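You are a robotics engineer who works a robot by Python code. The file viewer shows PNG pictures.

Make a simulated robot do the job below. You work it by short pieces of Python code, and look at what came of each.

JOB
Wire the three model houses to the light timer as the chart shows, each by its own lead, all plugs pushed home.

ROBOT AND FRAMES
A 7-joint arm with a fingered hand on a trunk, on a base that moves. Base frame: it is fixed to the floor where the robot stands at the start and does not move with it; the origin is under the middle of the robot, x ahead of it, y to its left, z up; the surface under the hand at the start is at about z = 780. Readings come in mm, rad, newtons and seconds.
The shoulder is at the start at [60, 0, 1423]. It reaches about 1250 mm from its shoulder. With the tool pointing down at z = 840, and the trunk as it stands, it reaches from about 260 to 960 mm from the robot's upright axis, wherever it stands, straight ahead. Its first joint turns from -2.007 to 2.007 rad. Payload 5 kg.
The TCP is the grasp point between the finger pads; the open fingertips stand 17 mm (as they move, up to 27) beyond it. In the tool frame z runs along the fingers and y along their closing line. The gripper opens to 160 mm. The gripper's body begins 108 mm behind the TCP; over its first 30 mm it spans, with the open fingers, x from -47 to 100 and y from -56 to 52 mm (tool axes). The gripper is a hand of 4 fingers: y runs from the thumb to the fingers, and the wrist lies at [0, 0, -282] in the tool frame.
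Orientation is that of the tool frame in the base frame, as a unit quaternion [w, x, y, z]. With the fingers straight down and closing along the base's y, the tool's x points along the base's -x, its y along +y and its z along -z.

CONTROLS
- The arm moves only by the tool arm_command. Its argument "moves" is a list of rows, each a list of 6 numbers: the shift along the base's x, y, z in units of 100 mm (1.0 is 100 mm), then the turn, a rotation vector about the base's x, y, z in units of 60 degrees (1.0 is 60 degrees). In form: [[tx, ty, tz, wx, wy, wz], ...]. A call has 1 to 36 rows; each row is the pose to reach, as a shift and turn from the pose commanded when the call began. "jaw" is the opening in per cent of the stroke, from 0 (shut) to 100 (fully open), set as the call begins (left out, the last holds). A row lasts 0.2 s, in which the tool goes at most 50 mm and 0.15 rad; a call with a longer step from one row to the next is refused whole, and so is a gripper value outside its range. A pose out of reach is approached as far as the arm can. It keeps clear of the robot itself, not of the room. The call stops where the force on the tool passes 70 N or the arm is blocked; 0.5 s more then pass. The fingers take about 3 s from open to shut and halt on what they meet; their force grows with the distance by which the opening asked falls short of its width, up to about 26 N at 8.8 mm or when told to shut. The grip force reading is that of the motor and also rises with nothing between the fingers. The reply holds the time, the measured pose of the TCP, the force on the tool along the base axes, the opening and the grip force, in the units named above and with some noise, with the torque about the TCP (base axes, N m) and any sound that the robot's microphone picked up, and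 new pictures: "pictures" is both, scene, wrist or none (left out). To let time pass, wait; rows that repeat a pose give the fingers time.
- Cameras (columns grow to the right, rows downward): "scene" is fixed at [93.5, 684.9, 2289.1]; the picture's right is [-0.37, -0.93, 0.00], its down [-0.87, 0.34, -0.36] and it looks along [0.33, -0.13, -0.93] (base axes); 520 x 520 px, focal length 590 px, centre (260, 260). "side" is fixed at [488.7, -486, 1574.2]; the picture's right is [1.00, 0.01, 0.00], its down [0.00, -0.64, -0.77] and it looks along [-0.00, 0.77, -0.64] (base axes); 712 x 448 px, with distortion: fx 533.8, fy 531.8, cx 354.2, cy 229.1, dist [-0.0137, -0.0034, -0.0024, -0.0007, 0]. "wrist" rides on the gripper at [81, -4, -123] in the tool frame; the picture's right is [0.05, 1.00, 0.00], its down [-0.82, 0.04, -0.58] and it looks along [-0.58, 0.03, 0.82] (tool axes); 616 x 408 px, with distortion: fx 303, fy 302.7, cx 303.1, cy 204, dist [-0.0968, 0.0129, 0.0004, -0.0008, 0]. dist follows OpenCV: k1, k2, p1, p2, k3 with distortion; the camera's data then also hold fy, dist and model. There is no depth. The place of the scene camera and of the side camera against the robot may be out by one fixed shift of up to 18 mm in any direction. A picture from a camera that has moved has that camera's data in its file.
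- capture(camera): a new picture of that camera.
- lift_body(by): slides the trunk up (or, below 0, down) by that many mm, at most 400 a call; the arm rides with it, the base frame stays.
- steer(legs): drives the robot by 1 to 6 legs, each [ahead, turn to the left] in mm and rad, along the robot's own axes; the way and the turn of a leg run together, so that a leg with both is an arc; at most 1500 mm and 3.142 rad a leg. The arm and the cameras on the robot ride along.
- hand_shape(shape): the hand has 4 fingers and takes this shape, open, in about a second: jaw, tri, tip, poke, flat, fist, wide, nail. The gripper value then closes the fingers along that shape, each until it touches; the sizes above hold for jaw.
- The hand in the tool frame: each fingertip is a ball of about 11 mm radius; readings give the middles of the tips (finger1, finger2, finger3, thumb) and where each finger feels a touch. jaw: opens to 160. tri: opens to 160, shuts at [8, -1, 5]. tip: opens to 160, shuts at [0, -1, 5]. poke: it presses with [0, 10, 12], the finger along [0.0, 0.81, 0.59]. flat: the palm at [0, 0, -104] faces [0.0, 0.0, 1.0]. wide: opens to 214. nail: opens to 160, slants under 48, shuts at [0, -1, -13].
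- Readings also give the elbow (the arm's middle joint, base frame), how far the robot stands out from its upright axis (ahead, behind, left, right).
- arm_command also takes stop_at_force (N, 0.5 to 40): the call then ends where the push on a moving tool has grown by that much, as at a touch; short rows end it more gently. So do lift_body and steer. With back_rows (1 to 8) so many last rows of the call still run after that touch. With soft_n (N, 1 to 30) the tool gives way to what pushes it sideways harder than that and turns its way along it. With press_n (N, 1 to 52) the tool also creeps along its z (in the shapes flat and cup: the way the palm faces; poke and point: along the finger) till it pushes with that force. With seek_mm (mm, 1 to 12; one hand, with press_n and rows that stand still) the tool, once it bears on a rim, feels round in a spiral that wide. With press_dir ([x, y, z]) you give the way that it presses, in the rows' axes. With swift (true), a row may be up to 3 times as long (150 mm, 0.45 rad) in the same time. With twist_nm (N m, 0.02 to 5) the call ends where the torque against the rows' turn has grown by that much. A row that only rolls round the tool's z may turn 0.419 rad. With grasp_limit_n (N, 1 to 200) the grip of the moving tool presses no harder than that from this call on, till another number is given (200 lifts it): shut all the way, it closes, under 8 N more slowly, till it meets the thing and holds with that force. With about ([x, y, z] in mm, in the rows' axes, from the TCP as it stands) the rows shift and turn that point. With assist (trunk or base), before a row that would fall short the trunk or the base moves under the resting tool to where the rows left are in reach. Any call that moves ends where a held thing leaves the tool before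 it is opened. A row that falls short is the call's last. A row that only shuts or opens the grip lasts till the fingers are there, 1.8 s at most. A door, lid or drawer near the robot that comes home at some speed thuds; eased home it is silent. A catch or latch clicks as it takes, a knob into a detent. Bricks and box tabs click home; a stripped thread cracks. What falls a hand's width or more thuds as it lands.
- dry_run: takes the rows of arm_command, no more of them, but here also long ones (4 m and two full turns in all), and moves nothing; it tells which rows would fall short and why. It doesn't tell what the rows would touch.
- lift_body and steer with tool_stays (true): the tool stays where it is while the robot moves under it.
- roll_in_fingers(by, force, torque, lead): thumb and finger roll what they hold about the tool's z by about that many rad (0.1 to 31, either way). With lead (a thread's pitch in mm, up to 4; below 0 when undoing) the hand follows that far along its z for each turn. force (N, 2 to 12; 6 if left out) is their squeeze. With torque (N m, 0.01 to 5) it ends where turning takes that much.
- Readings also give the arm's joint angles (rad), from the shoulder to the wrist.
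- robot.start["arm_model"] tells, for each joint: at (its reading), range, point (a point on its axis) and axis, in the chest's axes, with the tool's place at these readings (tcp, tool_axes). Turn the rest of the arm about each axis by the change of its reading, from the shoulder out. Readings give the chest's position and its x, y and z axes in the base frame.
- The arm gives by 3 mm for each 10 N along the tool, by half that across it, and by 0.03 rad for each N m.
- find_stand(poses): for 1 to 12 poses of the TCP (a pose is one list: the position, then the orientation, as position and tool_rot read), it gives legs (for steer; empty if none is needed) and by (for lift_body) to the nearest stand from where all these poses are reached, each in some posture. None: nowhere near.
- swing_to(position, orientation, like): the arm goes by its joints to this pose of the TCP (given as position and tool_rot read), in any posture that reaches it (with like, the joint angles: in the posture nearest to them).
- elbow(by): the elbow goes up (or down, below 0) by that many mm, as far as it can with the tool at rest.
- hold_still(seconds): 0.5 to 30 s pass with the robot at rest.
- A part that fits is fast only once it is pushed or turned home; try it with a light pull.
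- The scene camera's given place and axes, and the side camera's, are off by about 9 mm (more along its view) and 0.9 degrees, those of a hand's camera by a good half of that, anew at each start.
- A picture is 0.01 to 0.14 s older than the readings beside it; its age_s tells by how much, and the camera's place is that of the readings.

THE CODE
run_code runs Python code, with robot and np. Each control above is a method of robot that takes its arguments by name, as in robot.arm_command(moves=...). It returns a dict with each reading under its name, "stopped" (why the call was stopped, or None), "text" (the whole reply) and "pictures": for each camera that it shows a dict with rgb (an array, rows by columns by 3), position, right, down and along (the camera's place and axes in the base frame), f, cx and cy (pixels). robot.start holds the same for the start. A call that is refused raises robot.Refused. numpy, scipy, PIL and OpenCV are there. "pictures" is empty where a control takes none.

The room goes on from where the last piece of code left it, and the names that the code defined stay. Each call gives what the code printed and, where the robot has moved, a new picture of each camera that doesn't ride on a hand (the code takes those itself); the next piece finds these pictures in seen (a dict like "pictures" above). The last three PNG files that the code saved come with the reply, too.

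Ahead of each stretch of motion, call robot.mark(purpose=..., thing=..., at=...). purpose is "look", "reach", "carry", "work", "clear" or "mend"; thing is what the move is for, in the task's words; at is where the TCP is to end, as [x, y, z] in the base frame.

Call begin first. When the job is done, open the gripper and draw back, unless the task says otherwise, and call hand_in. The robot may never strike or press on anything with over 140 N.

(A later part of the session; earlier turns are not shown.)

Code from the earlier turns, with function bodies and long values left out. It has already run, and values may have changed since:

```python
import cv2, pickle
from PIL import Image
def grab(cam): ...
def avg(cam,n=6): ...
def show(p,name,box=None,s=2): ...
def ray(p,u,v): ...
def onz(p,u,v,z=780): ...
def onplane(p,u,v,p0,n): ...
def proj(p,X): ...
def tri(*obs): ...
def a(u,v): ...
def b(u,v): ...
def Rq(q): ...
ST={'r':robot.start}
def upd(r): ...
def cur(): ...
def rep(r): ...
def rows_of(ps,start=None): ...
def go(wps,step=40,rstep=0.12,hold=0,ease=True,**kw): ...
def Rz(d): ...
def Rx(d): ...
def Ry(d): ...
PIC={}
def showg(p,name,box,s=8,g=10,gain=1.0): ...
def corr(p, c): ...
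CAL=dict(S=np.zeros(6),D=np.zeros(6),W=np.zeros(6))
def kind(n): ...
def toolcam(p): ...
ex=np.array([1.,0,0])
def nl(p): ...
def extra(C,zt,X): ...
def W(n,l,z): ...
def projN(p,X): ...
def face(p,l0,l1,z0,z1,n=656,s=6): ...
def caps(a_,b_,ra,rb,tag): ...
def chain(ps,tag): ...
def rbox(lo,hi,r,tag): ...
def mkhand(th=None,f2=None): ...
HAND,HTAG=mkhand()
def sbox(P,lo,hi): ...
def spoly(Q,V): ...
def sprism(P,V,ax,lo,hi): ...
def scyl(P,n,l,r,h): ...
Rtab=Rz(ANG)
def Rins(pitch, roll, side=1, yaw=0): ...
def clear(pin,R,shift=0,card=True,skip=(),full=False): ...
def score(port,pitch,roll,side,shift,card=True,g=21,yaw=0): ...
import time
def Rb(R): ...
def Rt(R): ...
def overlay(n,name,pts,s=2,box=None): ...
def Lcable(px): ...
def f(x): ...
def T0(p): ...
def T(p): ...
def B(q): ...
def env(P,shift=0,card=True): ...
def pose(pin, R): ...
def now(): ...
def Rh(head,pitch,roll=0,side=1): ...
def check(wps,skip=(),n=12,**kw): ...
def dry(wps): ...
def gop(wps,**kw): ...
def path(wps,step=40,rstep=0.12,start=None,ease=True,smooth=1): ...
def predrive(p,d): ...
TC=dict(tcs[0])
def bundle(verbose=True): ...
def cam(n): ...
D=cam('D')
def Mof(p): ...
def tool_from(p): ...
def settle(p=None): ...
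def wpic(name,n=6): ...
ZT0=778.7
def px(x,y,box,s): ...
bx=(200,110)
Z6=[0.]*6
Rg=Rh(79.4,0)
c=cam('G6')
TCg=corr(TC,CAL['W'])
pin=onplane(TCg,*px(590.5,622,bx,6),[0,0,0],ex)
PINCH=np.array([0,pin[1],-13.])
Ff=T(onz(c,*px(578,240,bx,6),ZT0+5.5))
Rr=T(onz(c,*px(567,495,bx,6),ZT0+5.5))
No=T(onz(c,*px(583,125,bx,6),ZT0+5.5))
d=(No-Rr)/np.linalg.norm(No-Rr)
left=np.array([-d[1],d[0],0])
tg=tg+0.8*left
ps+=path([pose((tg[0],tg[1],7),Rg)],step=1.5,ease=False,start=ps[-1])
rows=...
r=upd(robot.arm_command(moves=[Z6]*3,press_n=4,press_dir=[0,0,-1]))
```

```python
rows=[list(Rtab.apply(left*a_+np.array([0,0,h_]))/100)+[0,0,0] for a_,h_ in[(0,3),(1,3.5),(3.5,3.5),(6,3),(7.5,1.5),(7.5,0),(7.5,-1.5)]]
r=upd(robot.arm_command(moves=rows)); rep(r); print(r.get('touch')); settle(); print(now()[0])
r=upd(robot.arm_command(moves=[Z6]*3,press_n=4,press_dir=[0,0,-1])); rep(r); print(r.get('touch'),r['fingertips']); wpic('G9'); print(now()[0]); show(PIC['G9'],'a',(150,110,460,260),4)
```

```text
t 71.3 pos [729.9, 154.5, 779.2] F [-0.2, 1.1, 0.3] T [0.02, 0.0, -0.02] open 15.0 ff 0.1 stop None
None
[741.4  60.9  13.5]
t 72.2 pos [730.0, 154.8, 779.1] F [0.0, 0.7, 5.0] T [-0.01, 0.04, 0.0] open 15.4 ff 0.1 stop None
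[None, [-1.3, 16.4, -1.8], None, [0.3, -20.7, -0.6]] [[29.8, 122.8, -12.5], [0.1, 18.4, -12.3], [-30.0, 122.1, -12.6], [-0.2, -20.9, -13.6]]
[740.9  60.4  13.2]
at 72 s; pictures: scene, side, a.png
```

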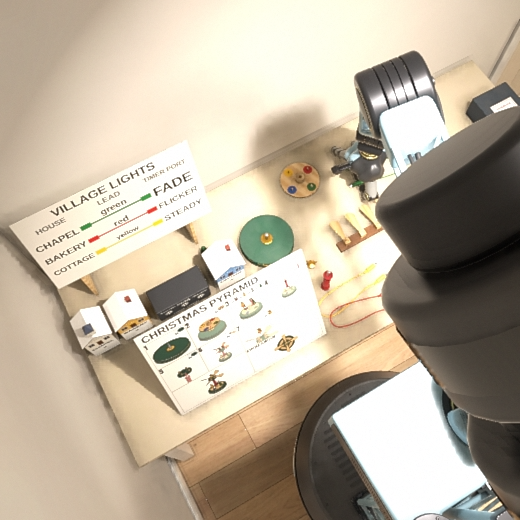

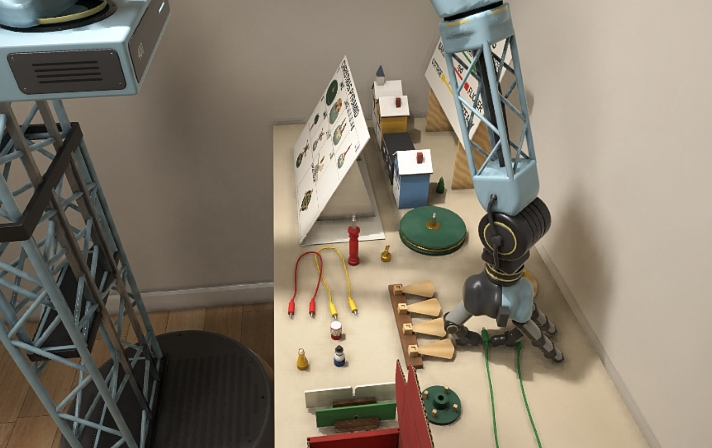

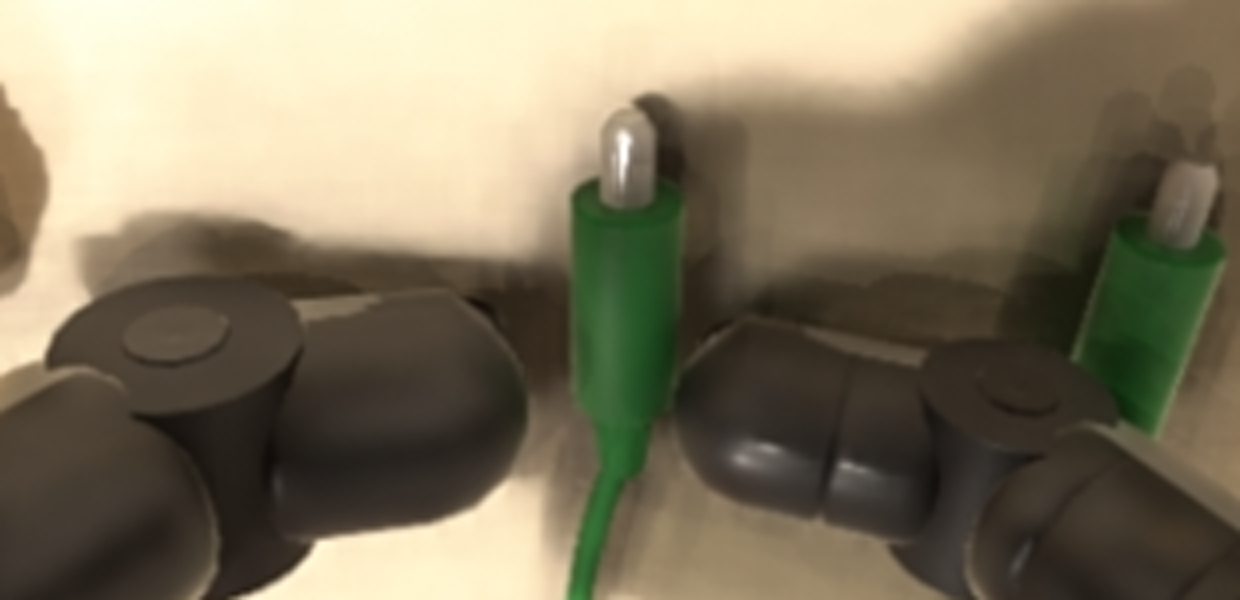

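```python
ez=np.array([0,0,1.])
for n,xy in dict(nose=(629,115),front=(628,200),rear=(622,395)).items(): print(n,onplane(TCg,*px(*xy,(150,110),4),[0,0,-6.3],ez))
r=upd(robot.arm_command(moves=[Z6]*2,jaw=0,grasp_limit_n=8,press_n=3,press_dir=[0,0,-1])); print(r['text']); wpic('G10'); print(now()[0]); show(PIC['G10'],'a',(200,110,420,260),6)
```

```text
nose [32.5  0.5 -6.3]
front [23.2  1.  -6.3]
rear [-1.6  1.8 -6.3]
time: 73.1
position: [730.5, 154.7, 778.7]
tool_rot: [-0.001, 0.728, 0.686, 0.001]
wrist_force: [0.6, 0.3, 2.3]
mean force: [-0.06, -0.17, 3.45]
torque: [0.01, -0.23, 0.02]
opening: 7.4
finger_force: 8.4
shape: nail
fingertips: [[29.3, 120.7, -11.7], [-0.3, 12.3, -11.8], [-30.3, 121.3, -10.8], [-0.2, -16.9, -13.4]]
touch: [[30.2, 121.0, -1.6], [-0.1, 3.7, -10.3], [-30.4, 121.0, -1.8], [-0.2, -8.1, -8.9]]
joint angles: [0.204, 1.386, -0.253, 1.44, 0.682, 0.405, -0.693]
elbow: [555.8, 278.8, 1470.9]
joints allow a turn about the tool's z of: [4.014, -3.665]
trunk travel left (down, up): [-775.0, 215.0]
robot x, y, heading: [-1.3, 313.1, 0.136]
stands out: [842.0, 310.0, 350.0, 350.0]
chest position: [-0.1, 313.1, 1419.1]
chest axes: [[0.9902, 0.1396, -0.0001], [-0.1396, 0.9902, 0.0], [0.0001, 0.0, 1.0]]
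[741.1  59.8  11.3]
at 73 s; pictures: scene, side, a.png
```

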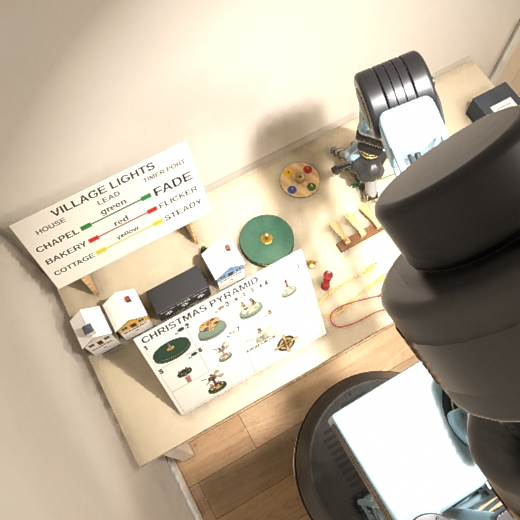

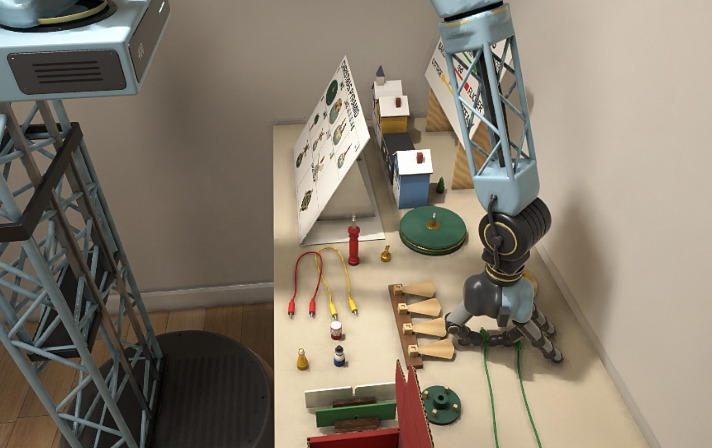

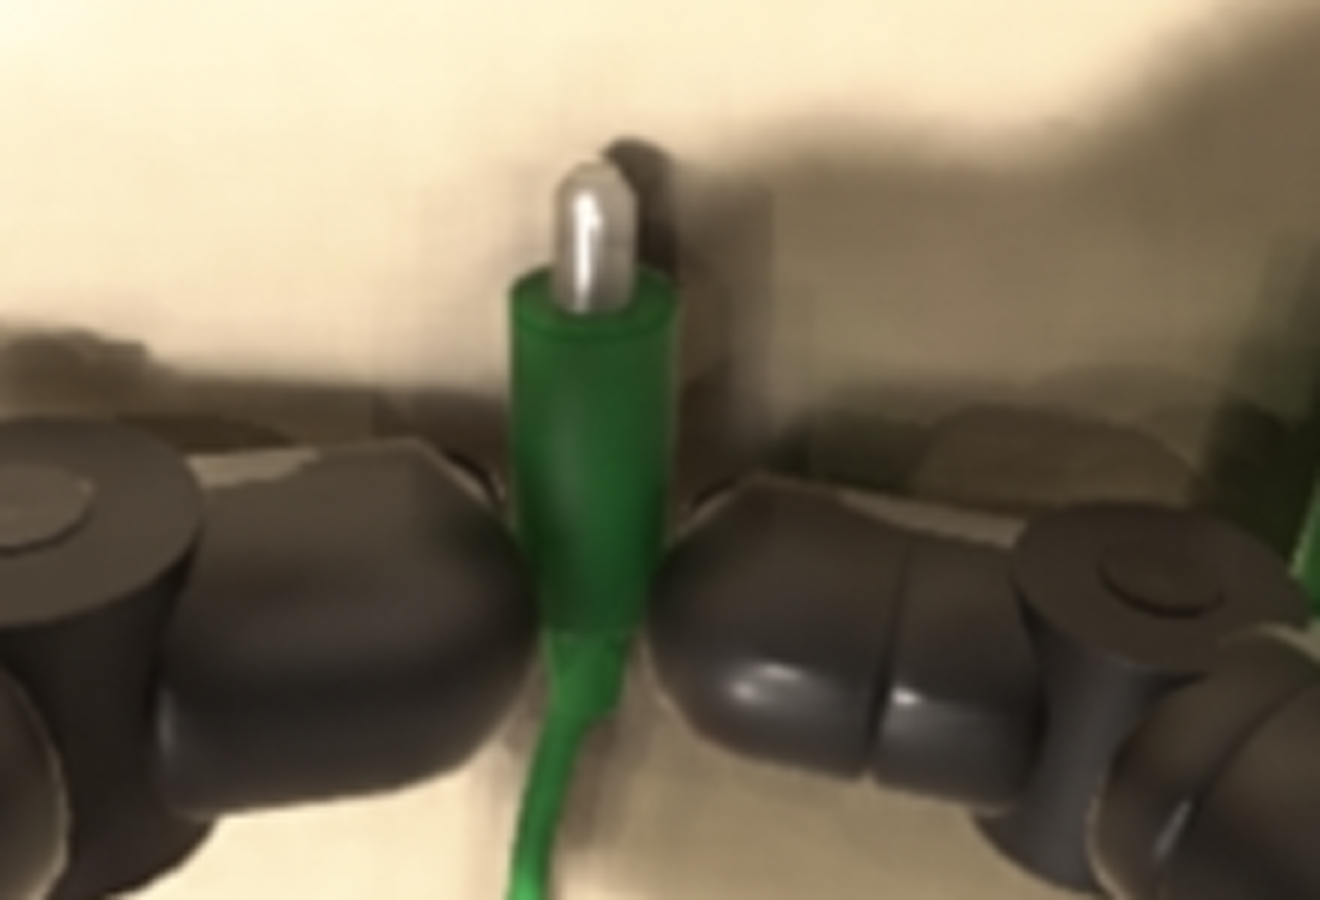

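```python
robot.mark(purpose='carry',thing='green lead, first plug',at=list(cur()[0]+[0,0,50]))
r=upd(robot.arm_command(moves=[[0,0,z/100,0,0,0] for z in(4,11,19,28,38,46,50)])); print(r['text']); wpic('G11'); print(now()[0]); show(PIC['G11'],'a',(200,110,420,260),6)
```

```text
time: 74.9
position: [728.9, 153.7, 826.6]
tool_rot: [-0.001, 0.729, 0.685, 0.001]
wrist_force: [-0.4, -0.9, -0.1]
torque: [0.02, 0.0, 0.01]
opening: 5.1
finger_force: 8.0
shape: nail
fingertips: [[30.1, 103.5, 1.5], [-0.7, 11.7, -11.4], [-29.6, 106.8, -1.7], [0.2, -16.1, -13.9]]
touch: [-, [2.0, 4.5, -5.3], -, [2.0, -7.4, -4.6]]
joint angles: [0.195, 1.299, -0.264, 1.511, 0.663, 0.424, -0.686]
elbow: [547.8, 285.1, 1515.1]
joints allow a turn about the tool's z of: [4.014, -3.665]
trunk travel left (down, up): [-775.0, 215.0]
robot x, y, heading: [-1.3, 313.1, 0.136]
stands out: [824.0, 310.0, 350.0, 350.0]
chest position: [0.1, 313.0, 1419.1]
chest axes: [[0.9902, 0.1396, -0.0003], [-0.1396, 0.9902, 0.0001], [0.0003, -0.0001, 1.0]]
[739.9  59.4  60.4]
at 75 s; pictures: scene, side, a.png
```

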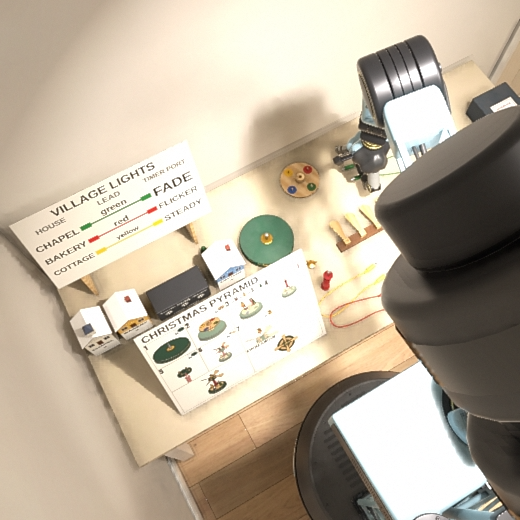

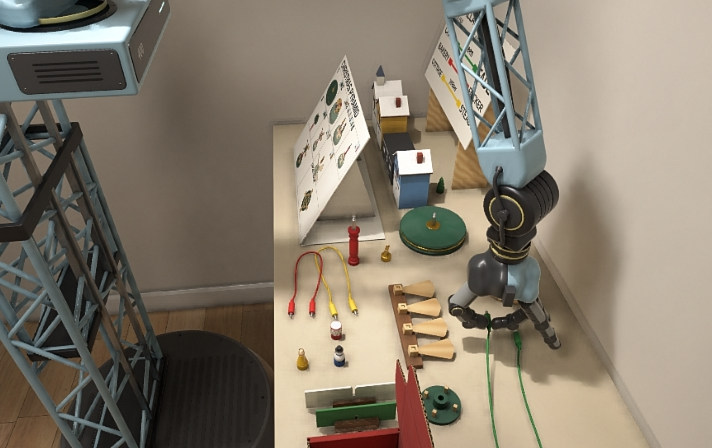

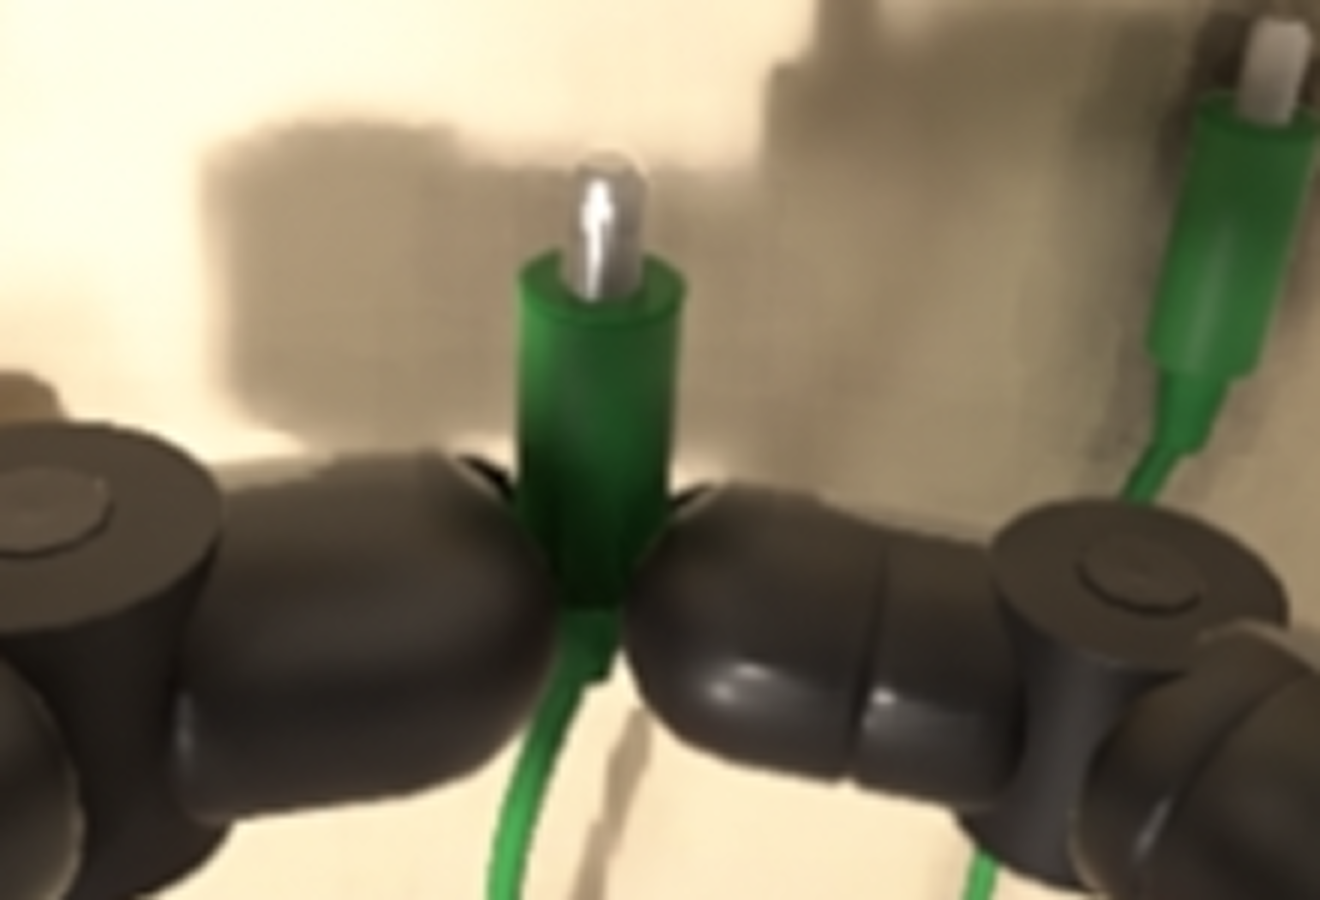

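```python
ZMEAS=778.5
PT,ZT,EE=bundle(); S=cam('S'); D=cam('D'); TCg=corr(TC,CAL['W'])
for n in ['cotport','pR','pM','pL','bakport','chaport','cotFR','cotFL','timFR','timFL','timTFL','timTBL','bakFR','bakFL','chaFR','chaFL','cotRidgeF','bakRidgeF','cotEaveFR','bakEaveFR','chaEaveFR','steeple','cardTL','cardTR','cardBL','cardBR','plateR','tabFL','y1','y2','r1','r2','g1','coltop','drum','hub','brass','chartBL','chartBR','chartTR']: print(n,T(PT[n]))
for z in[80,90]: print('wall',T(onz(S,195,519,z)),T(onz(S,180,488,z)),T(onz(D,270,281.3,z)))
for uv in [(273.6,130),(273.6,250),(273.6,330)]: print('front',T(onz(D,*uv,ZT)))
for uv in [(507,196),(550,272)]: print('back',T(onz(D,*uv,ZT)))
print('disp',T(onz(S,465,113,ZT0)),'tier',T(onz(S,416.5,196,ZT0+6)),'finial',T(onz(D,385.5,258,ZT0)),'king',T(onz(D,302,365,ZT0)),'snow',T(onz(D,339,362,ZT0)))
for uv in [(247,18),(444,34),(499,50)]: print('gusset',T(onz(cam('L2'),*uv,ZT)))
```

```text
S [-4.4 13.9 -2.2] [-0.26, -0.88, 0.83]
D [ 4.9  2.2 23.7] [0.24, 0.01, -0.09]
W [ 1.1 -0.6  5.7] [0.31, 0.07, -0.21]
table 778.5104644866407 drive [-1.2  1. ] 0.05620619375876592 rms 0.582110326567536
G1 [0.3 0.  0.6] [-0.03, 0.03, 0.09]
L1 [ 0.4 -0.   0.1] [0.04, 0.03, -0.0]
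L2 [-0.4 -0.1  0.1] [0.0, -0.07, -0.06]
L4 [ 0.1  0.2 -1.3] [-0.01, 0.02, -0.02]
cotport [659.2 521.2  34.6]
pR [658.8 612.4  38.5]
pM [659.6 658.9  35.9]
pL [659.9 705.2  35.2]
bakport [659.9 797.1  33.9]
chaport [660.4 887.7  31.3]
cotFR [660.1 483.2   0. ]
cotFL [659.  559.3  -0.6]
timFR [661.1 585.9   0. ]
timFL [660.7 733.2  -0.1]
timTFL [661.9 734.   65.6]
timTBL [728.6 733.4  67.6]
bakFR [660.9 759.   -0.3]
bakFL [659.7 836.6  -0.1]
chaFR [660.6 853.6  -0.1]
chaFL [660.7 921.7  -0.3]
cotRidgeF [655.5 521.7 137.9]
bakRidgeF [655.2 793.4 145.9]
cotEaveFR [656.  477.4 101.8]
bakEaveFR [655.9 752.7 107.7]
chaEaveFR [656.5 847.5 112.7]
steeple [670.1 878.9 198.4]
cardTL [569.4 795.  261.6]
cardTR [569.1 373.  261.6]
cardBL [418.4 795.4   0.6]
cardBR [417.9 375.2   0.6]
plateR [610.  375.5   0.5]
tabFL [361.7 941.7  -0.2]
y1 [512.7 177.5   4.4]
y2 [474.2 171.1   2.3]
r1 [433.4 180.7   7. ]
r2 [393.8 184.6   6.5]
g1 [803.2  60.8   3.3]
coltop [530.  307.1 119.9]
drum [474.2 111.7  28.3]
hub [838.3 203.7  20.9]
brass [718.7 381.5  24.2]
chartBL [807.8 911.1 150.2]
chartBR [807.8 490.  149.1]
chartTR [882.  489.  376.9]
wall [ 199.6  967.  -698.7] [ 313.8  967.3 -698.7] [ 283.2  980.7 -698.7]
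wall [ 199.5  965.7 -688.7] [ 313.2  966.  -688.7] [ 284.2  970.5 -688.7]
front [362.6 908.   -0.2]
front [360.4 364.5  -0.2]
front [359.3 136.6  -0.2]
back [939.5 500.4  -0.2]
back [936.7 224.8  -0.2]
disp [ 783.9 -338.7    0. ] tier [626.2 -52.7   6. ] finial [600.2 309.5   0. ] king [408.5  50.7   0. ] snow [473.7  49.4   0. ]
gusset [598.5 458.   -0.2]
gusset [599.  713.3  -0.2]
gusset [609.9 796.2  -0.2]
at 75 s; pictures: none, as the robot has not moved
```

```python
PORT=dict(cot=521.2,pR=612.4,pM=659,pL=705.2,bak=797.4,cha=887.7); HP=34.5; NF=660.2
CARD=dict(on=True,park=None)
def cardsdf(Q):
    return np.minimum.reduce([sprism(Q,[(418,0),(569,263),(573,261),(422,0)],1,373,796),sprism(Q,[(421,0),(600,0),(538,202)],1,456,460),sprism(Q,[(421,0),(600,0),(538,202)],1,711,715)])
def env(P,shift=0,card=True):
    E={}
    E['table']=sbox(P,(360,-480,-40),(938,942,0)); E['wall']=np.minimum(964-P[:,1],958-P[:,0]); E['leg']=sbox(P,(380,860,-780),(440,925,-40))
    for nme,l,w,he,hr in(('cot',521.2,38,102,139),('bak',797.4,39,108,146),('cha',887.7,34.5,113,148)):
        E[nme]=np.minimum(sbox(P,(NF,l-w,0),(NF+71,l+w,he)),sprism(P,[(l-w-6,he-3),(l-w-6,he),(l,hr),(l+w+6,he),(l+w+6,he-3)],0,NF-5,NF+75))
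    E['steeple']=sbox(P,(660,874,100),(681,898,198)); E['chim']=np.minimum(sbox(P,(704,494,100),(716,507,146)),sbox(P,(700,769,100),(713,782,152)))
    E['timer']=sbox(P,(NF,585,0),(729,734,67))
    E['chart']=sprism(P,[(807,149),(882,378),(885,378),(811,149)],1,489,912)
    E['disc']=scyl(P,719,381,74,25); E['spindle']=scyl(P,719,381,4,52); E['column']=scyl(P,530,307,12,121); E['finial']=scyl(P,600,312,11,45); E['drum']=scyl(P,474,112,12,29)
    E['palette']=scyl(P,838,204,56,23); E['paddles']=sbox(P,(586,20,0),(684,222,36)); E['tier']=scyl(P,626,-53,37,28)
    E['lid']=sbox(P,(380,-380,0),(552,-68,278)); E['disp']=sbox(P,(660,-480,0),(786,-338,70)); E['figs']=np.minimum(scyl(P,474,52,12,45),scyl(P,408,53,12,45)); E['boards']=sbox(P,(390,-70,0),(565,8,50))
    if CARD['on']: E['card']=cardsdf(P)
    if CARD['park'] is not None: E['pcard']=cardsdf(CARD['park'](P))
    return E
def sethand(shape):
    global HAND,HTAG,PINCH
    if shape=='nail':
        HAND,HTAG=mkhand([(0,-38,-112,17),(0,-66,-60,16),(0,-43,-23,15),(0,-19,-13.7,13)],[(0,35,-118,14),(0,62,-59,13.5),(0,40,-22,14),(0,15,-11.6,11)]); PINCH=np.array([0,-1.5,-13.])
    else:
        HAND,HTAG=mkhand([(0,-36,-112,17),(0,-53,-53,16),(0,-30,-19,15),(0,-19,4.5,13.5)],[(0,35,-118,14),(0,50,-52,13.5),(0,33,-15,13),(0,16,5.8,11)]); PINCH=np.array([0,-0.9,5.2])
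    ex_=[(30*s,*p) for s in(1,-1) for p in[(95,-14,13),(105,0,11)]] if shape=='nail' else []
    if ex_: HAND=np.vstack([HAND,ex_]); HTAG=np.r_[HTAG,['curl']*len(ex_)]
sethand('nail'); settle(); print(now()[0])
wA=[((745,30,250),Rh(80,0)),((775,10,480),Rh(80,0)),((790,40,640),Rh(80,0)),((770,120,780),Rh(85,0)),((690,400,820),Rh(110,0)),((635,680,820),Rh(150,0)),((615,835,800),Rh(178,0)),((610,840,700),Rh(180,0))]
print(check(wA)); print(dry(wA[:4])); print(dry(wA))
wB=[((600,835,600),Rh(180,0)),((430,828,430),Rh(190,0)),((398,795,385),Rh(235,0)),((392,620,205),Rh(265,0)),((350,590,140),Rh(225,-10)),((328,585,40),Rh(200,-30)),((325,585,-25),Rh(195,-45))]
print(check(wB,start=pose(*wA[-1])))
print(ST['r']['joint angles'])
```

```text
[739.8  59.4  60.4]
((-12.5, 'wall', 'f1'), [610.0, 840.0, 700.0])
every row is in reach
fingertips at the last pose, as now bent (base frame): [[853.0, 253.0, 1545.0], [763.0, 219.0, 1559.0], [861.0, 193.0, 1548.0], [735.0, 218.0, 1561.0]]
every row is in reach
fingertips at the last pose, as now bent (base frame): [[456.0, 1012.0, 1465.0], [498.0, 926.0, 1479.0], [515.0, 1025.0, 1468.0], [502.0, 898.0, 1481.0]]
((-11.9, 'wall', 'f1'), [609.0, 839.0, 688.0])
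[0.195, 1.299, -0.264, 1.511, 0.663, 0.424, -0.686]
at 75 s; pictures: scene, side
```

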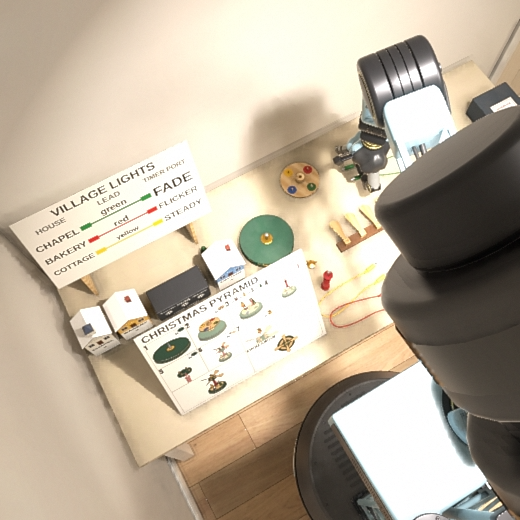

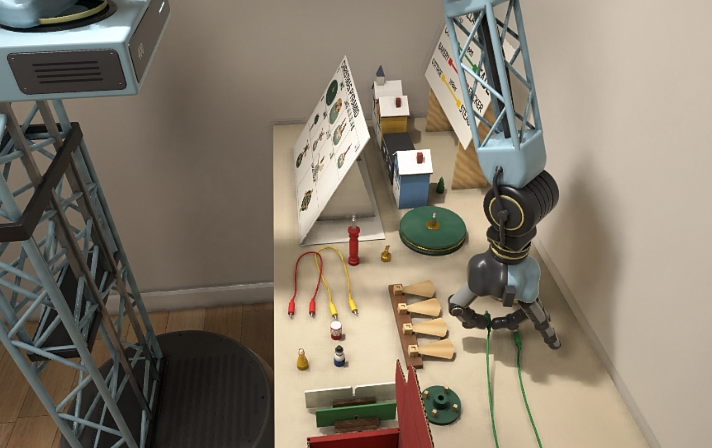

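```python
robot.mark(purpose='carry',thing='green lead, off the back area to the front edge',at=list(B((325,585,-25))))
r=gop([((745,20,250),Rh(80,0)),((780,0,480),Rh(80,0)),((790,20,560),Rh(82,0))],step=38); print(r.get('touch'),r['fingertips'])
wpic('G12'); show(PIC['G12'],'a',(200,110,420,260),6)
```

```text
t 78.3 pos [783.1, 122.4, 1328.8] F [-0.4, -0.4, -1.2] T [0.02, 0.01, 0.01] open 5.0 ff 7.8 stop None
  pinch [790.8  22.2 563.1]
[None, [0.8, 4.1, -4.4], None, [1.4, -6.9, -4.4]] [[30.1, 103.5, 1.5], [-0.7, 11.7, -11.4], [-29.6, 106.8, -1.7], [0.2, -16.1, -13.9]]
at 80 s; pictures: scene, side, a.png
```

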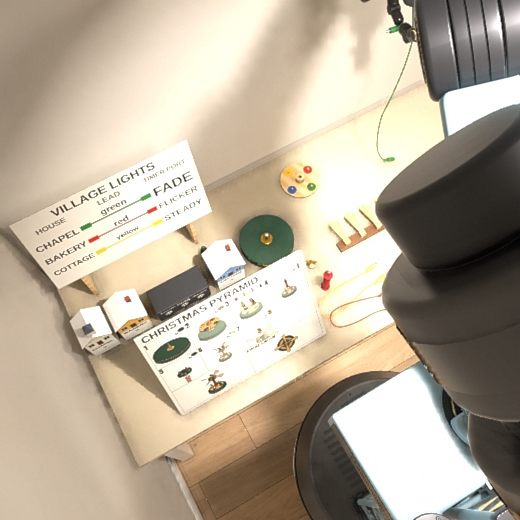

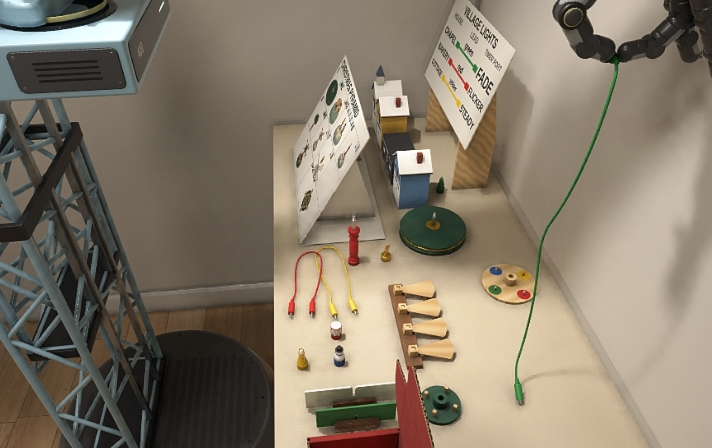

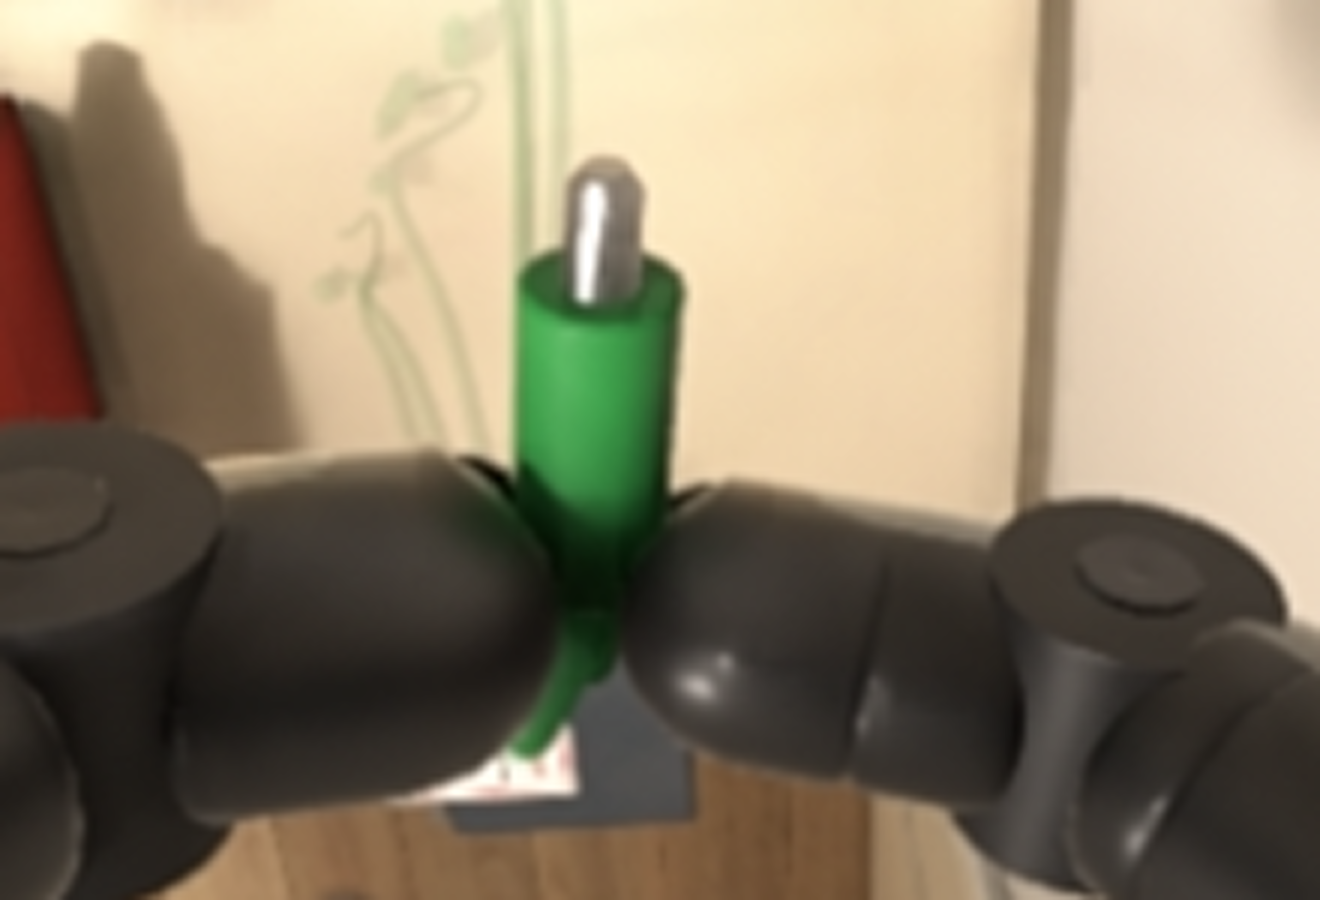

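```python
s_=grab('scene'); d_=grab('side')
X,e=tri((S,388.5,159.5),(D,519,392)); print('tail',T(X),e)
wA=[((785,40,680),Rh(82,0)),((765,130,780),Rh(85,0)),((690,400,800),Rh(100,0)),((625,680,800),Rh(115,0)),((595,835,790),Rh(125,0)),((590,845,700),Rh(125,0))]
print(check(wA))
ps=path([pose(*w) for w in wA],step=36,smooth=4); print(len(ps))
r=upd(robot.arm_command(moves=rows_of(ps))); rep(r); print(r.get('touch')); r=upd(robot.hold_still(seconds=1.5)); settle(); print(now()[0])
```

```text
tail [765.2 -51.3   4.3] [1.0, 1.0]
((11.4, 'wall', 'f1'), [590.0, 845.0, 700.0])
31
t 86.8 pos [479.9, 916.4, 1466.4] F [0.2, -0.1, -0.2] T [-0.06, 0.0, 0.01] open 5.0 ff 8.2 stop None
[None, [1.9, 4.4, -4.6], None, [1.2, -7.0, -4.2]]
[590.3 846.  701.4]
at 89 s; pictures: scene, side
```

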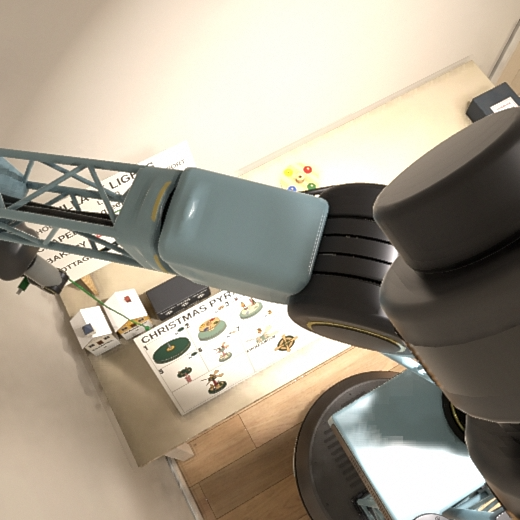

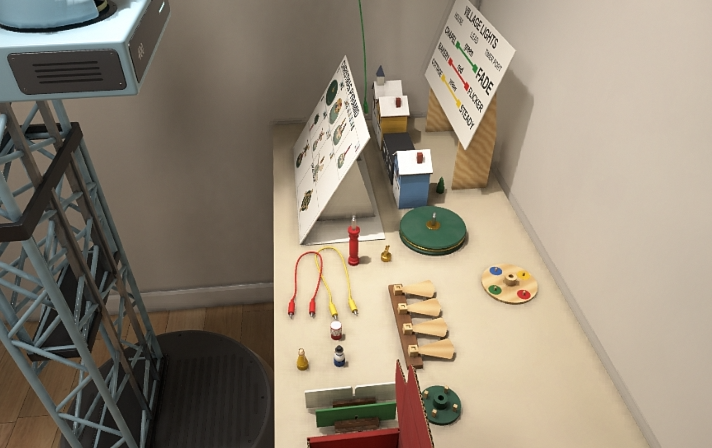

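```python
ims=[]
for i in range(5):
    s_=grab('scene'); d_=grab('side'); ims.append(np.vstack([cv2.resize(s_['rgb'][270:360,60:170],None,fx=2.5,fy=2.5),cv2.resize(d_['rgb'][0:150,310:420],None,fx=2.5,fy=2.5)]))
    time.sleep(0.15)
Image.fromarray(np.hstack(ims)).save('a.png'); showg(s_,'b',(60,270,180,360),8); showg(d_,'c',(330,0,410,150),6)
```

```text
at 93 s; pictures: a.png, b.png, c.png
```

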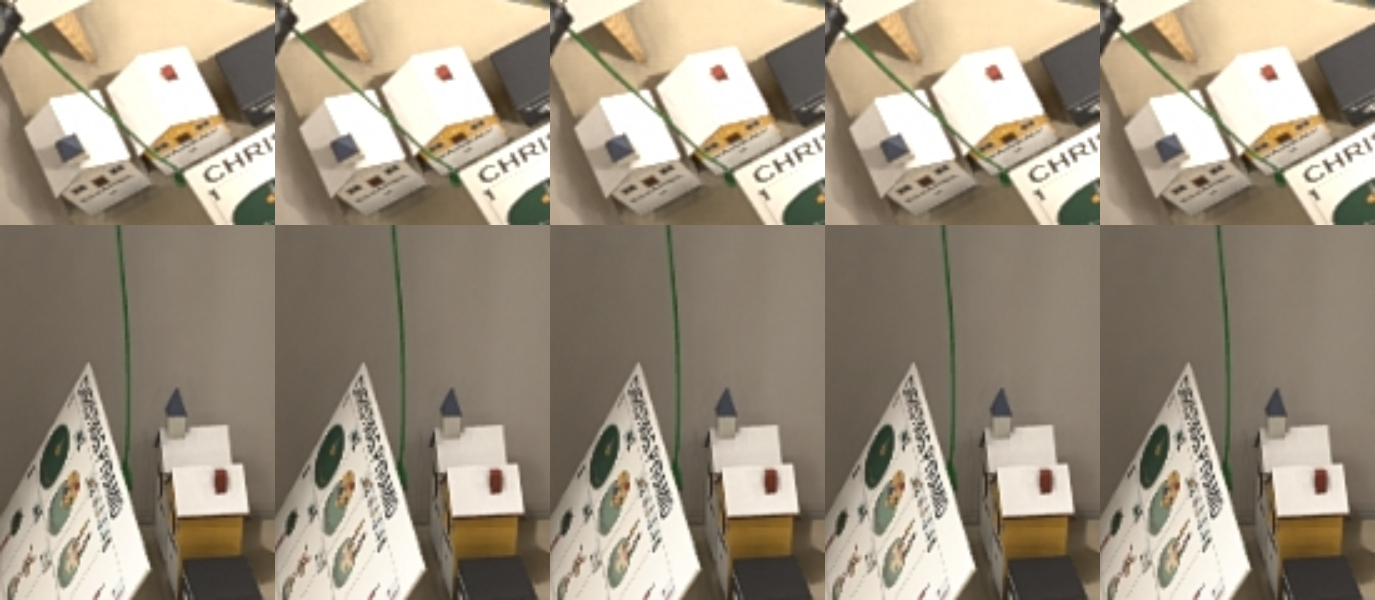

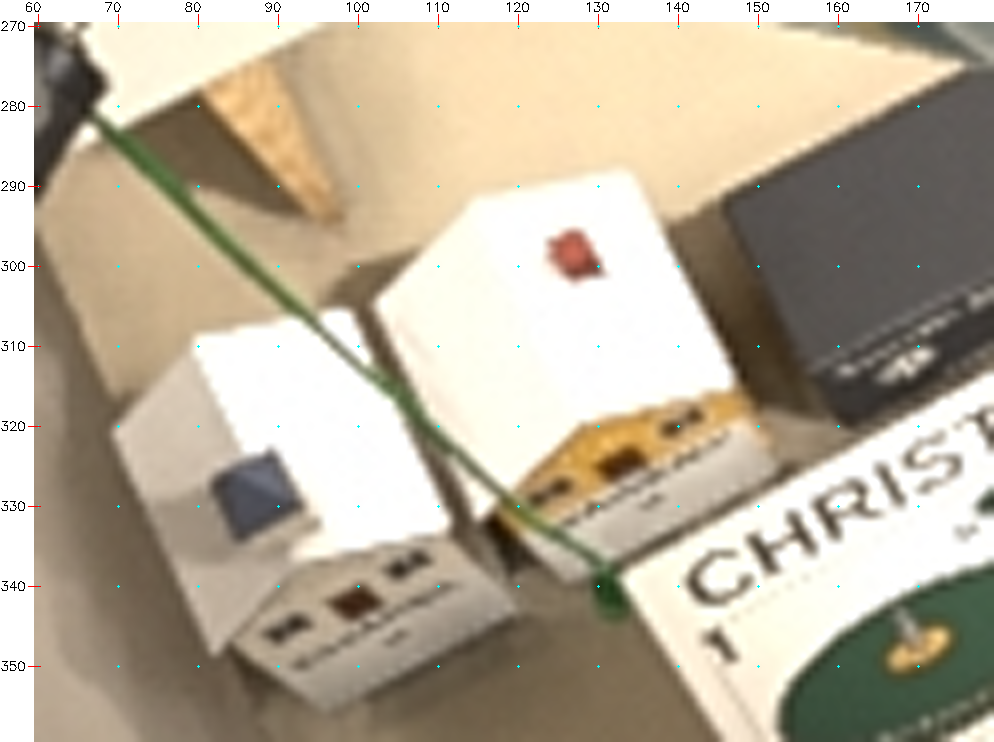

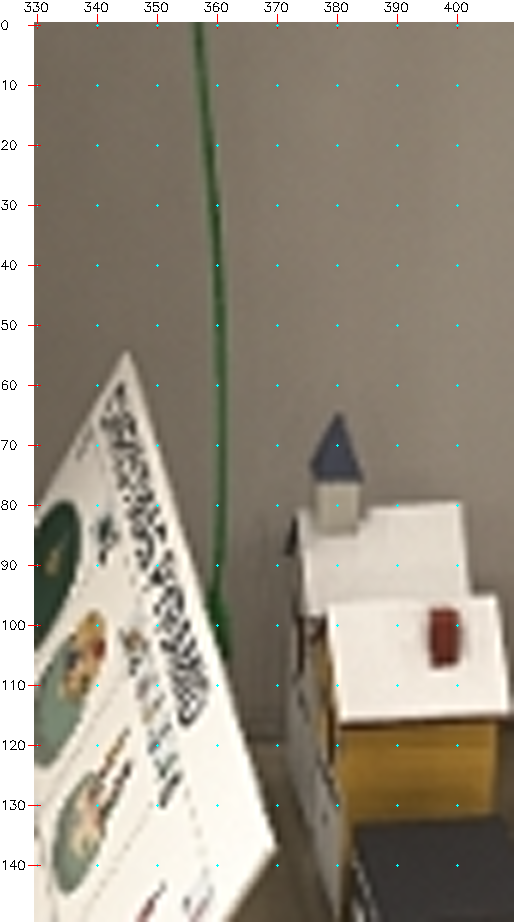

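```python
X,e=tri((S,131.7,341.5),(D,360,101)); print('tail',T(X),e)
wB=[((595,868,620),Rh(110,18)),((575,872,570),Rh(110,18)),((415,868,410),Rh(118,15)),((378,825,370),Rh(170,5)),((376,775,322),Rh(220,0)),((382,690,240),Rh(250,0))]
print(check(wB)); print(dry(wB))
ps=path([pose(*w) for w in wB],step=24,rstep=0.13); print(len(ps))
```

```text
tail [608.9 813.2 125. ] [0.2, 0.2]
((-12.2, 'wall', 'f1'), [396.0, 845.0, 389.0])
every row is in reach
fingertips at the last pose, as now bent (base frame): [[184.0, 727.0, 1003.0], [279.0, 736.0, 1017.0], [192.0, 787.0, 1006.0], [307.0, 730.0, 1019.0]]
36
at 93 s; pictures: scene, side
```

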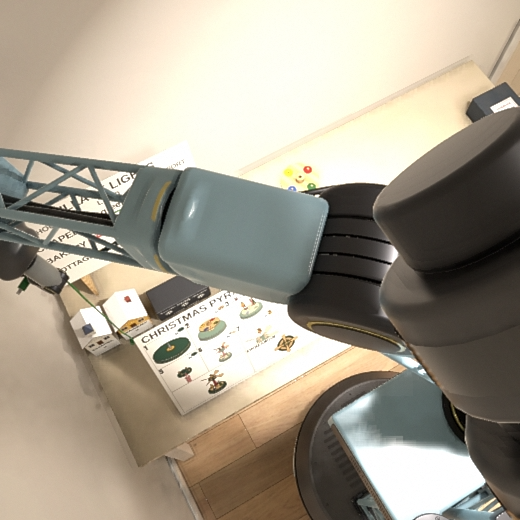

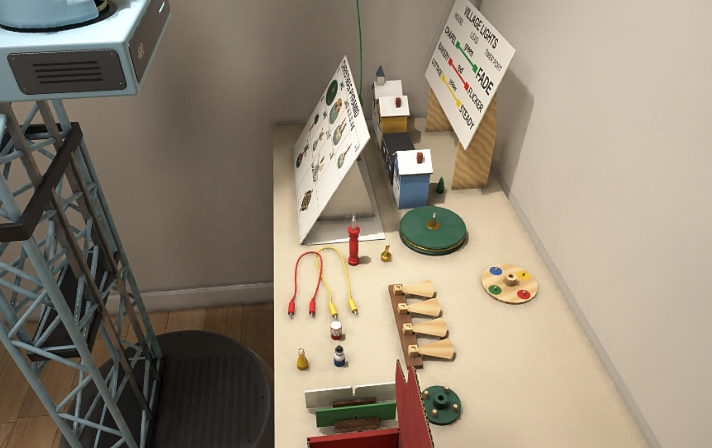

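```python
wB=[((595,868,620),Rh(110,18)),((575,872,570),Rh(110,18)),((410,866,405),Rh(112,15)),((378,815,360),Rh(130,8)),((372,770,318),Rh(185,0)),((378,690,240),Rh(240,0))]
print(check(wB))
ps=path([pose(*w) for w in wB],step=25,rstep=0.13); print(len(ps))
if check(wB)[0][0]>8 and len(ps)<=36:
    r=upd(robot.arm_command(moves=rows_of(ps))); rep(r); print(r.get('touch')); wpic('G13',1); print(now()[0]); show(PIC['G13'],'a'); show(grab('scene'),'b',(60,280,330,490),4)
```

```text
((10.0, 'wall', 'f1'), [591.0, 848.0, 693.0])
34
t 99.9 pos [288.0, 734.2, 1004.1] F [-0.5, -0.4, 0.2] T [0.02, 0.02, -0.03] open 4.9 ff 8.1 stop None
[None, [0.5, 4.4, -4.1], None, [1.1, -7.2, -4.3]]
[379.4 689.6 240.3]
at 100 s; pictures: scene, side, a.png, b.png
```

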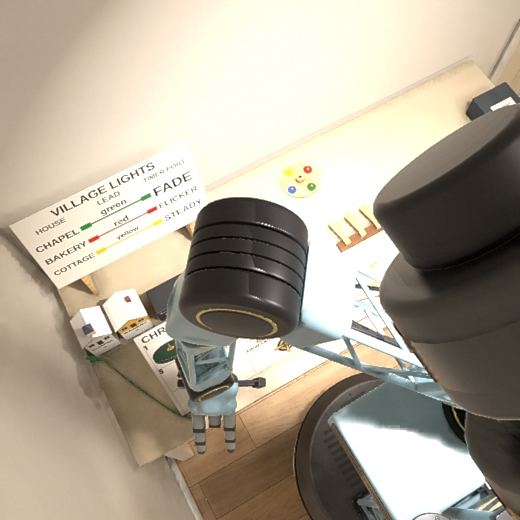

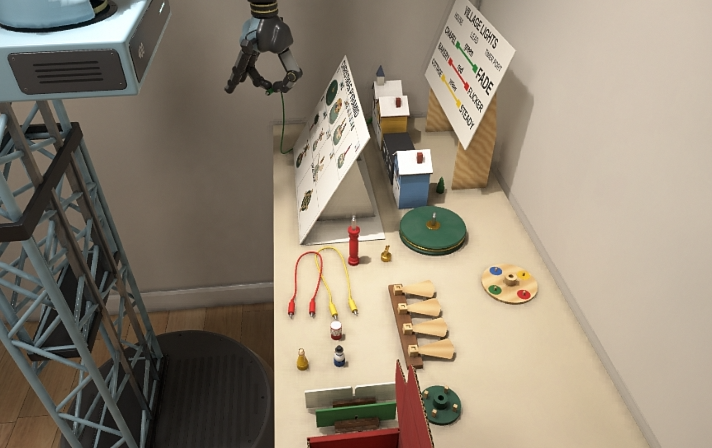

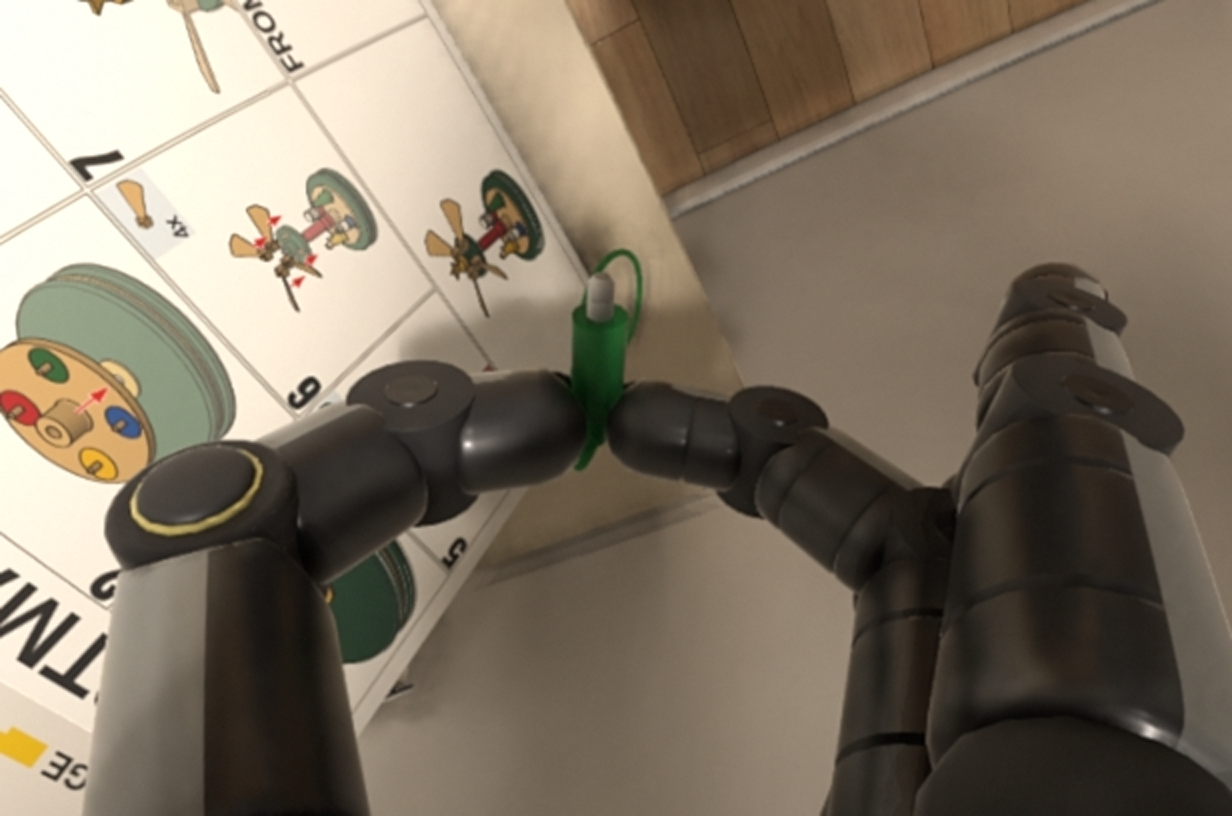

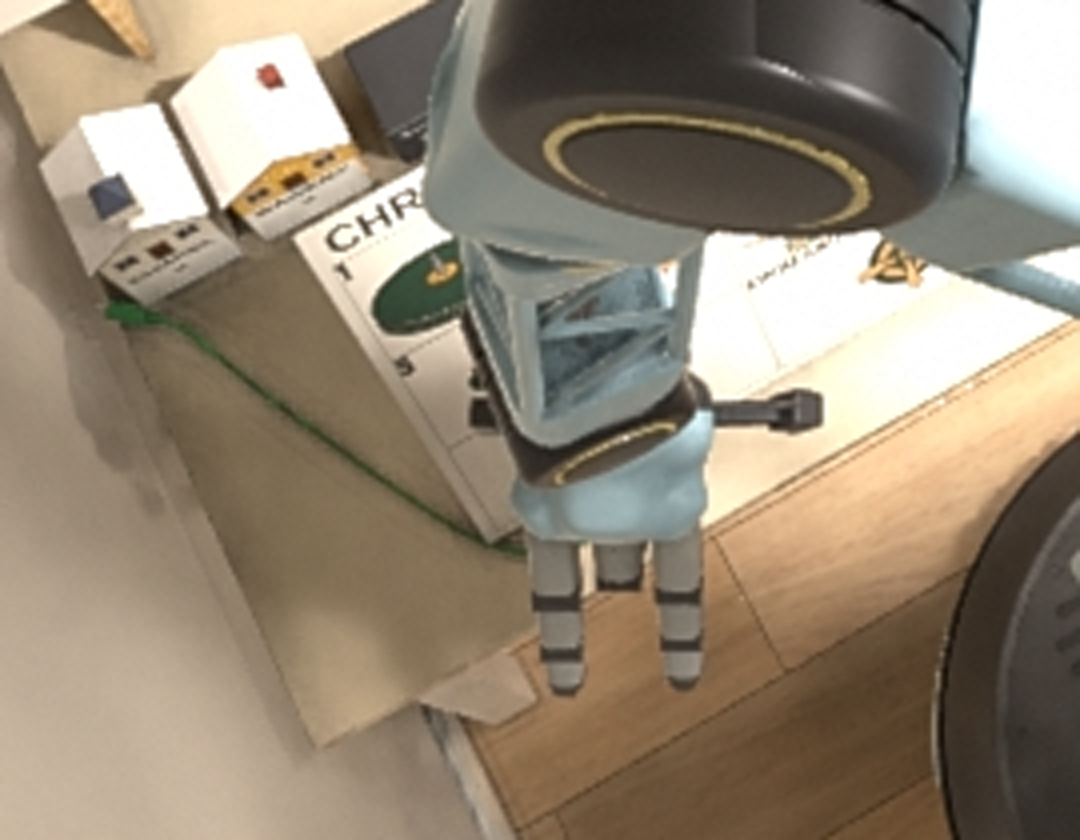

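```python
wC=[((386,620,165),Rh(250,-5)),((378,575,105),Rh(235,-15)),((340,555,45),Rh(212,-28)),((326,550,0),Rh(203,-38)),((326,550,-38),Rh(200,-42))]
print(check(wC)); t_=dry(wC); print(t_)
if 'every row' in t_ and check(wC)[0][0]>5:
    r=gop(wC,step=22); print(r.get('touch'),r['joint angles']); wpic('G14',2); print(now()[0]); show(PIC['G14'],'a'); show(grab('scene'),'b',(60,280,330,490),4); show(grab('side'),'c',(130,80,400,280),4)
```

```text
((9.4, 'table', 'thumb'), [326.0, 550.0, -14.0])
every row is in reach
fingertips at the last pose, as now bent (base frame): [[195.0, 675.0, 708.0], [248.0, 599.0, 739.0], [230.0, 699.0, 750.0], [259.0, 574.0, 740.0]]
t 104.6 pos [261.2, 592.8, 728.6] F [-0.3, -0.4, 0.2] T [0.01, -0.02, -0.03] open 4.4 ff 7.9 stop None
  pinch [326.7 550.5 -40.5]
[None, [1.5, 3.5, -4.3], None, [3.1, -6.7, -3.0]] [-0.852, 1.77, 0.166, 2.196, 0.445, -1.546, -1.325]
[327.  550.3 -38.9]
at 105 s; pictures: scene, side, a.png, b.png, c.png
```

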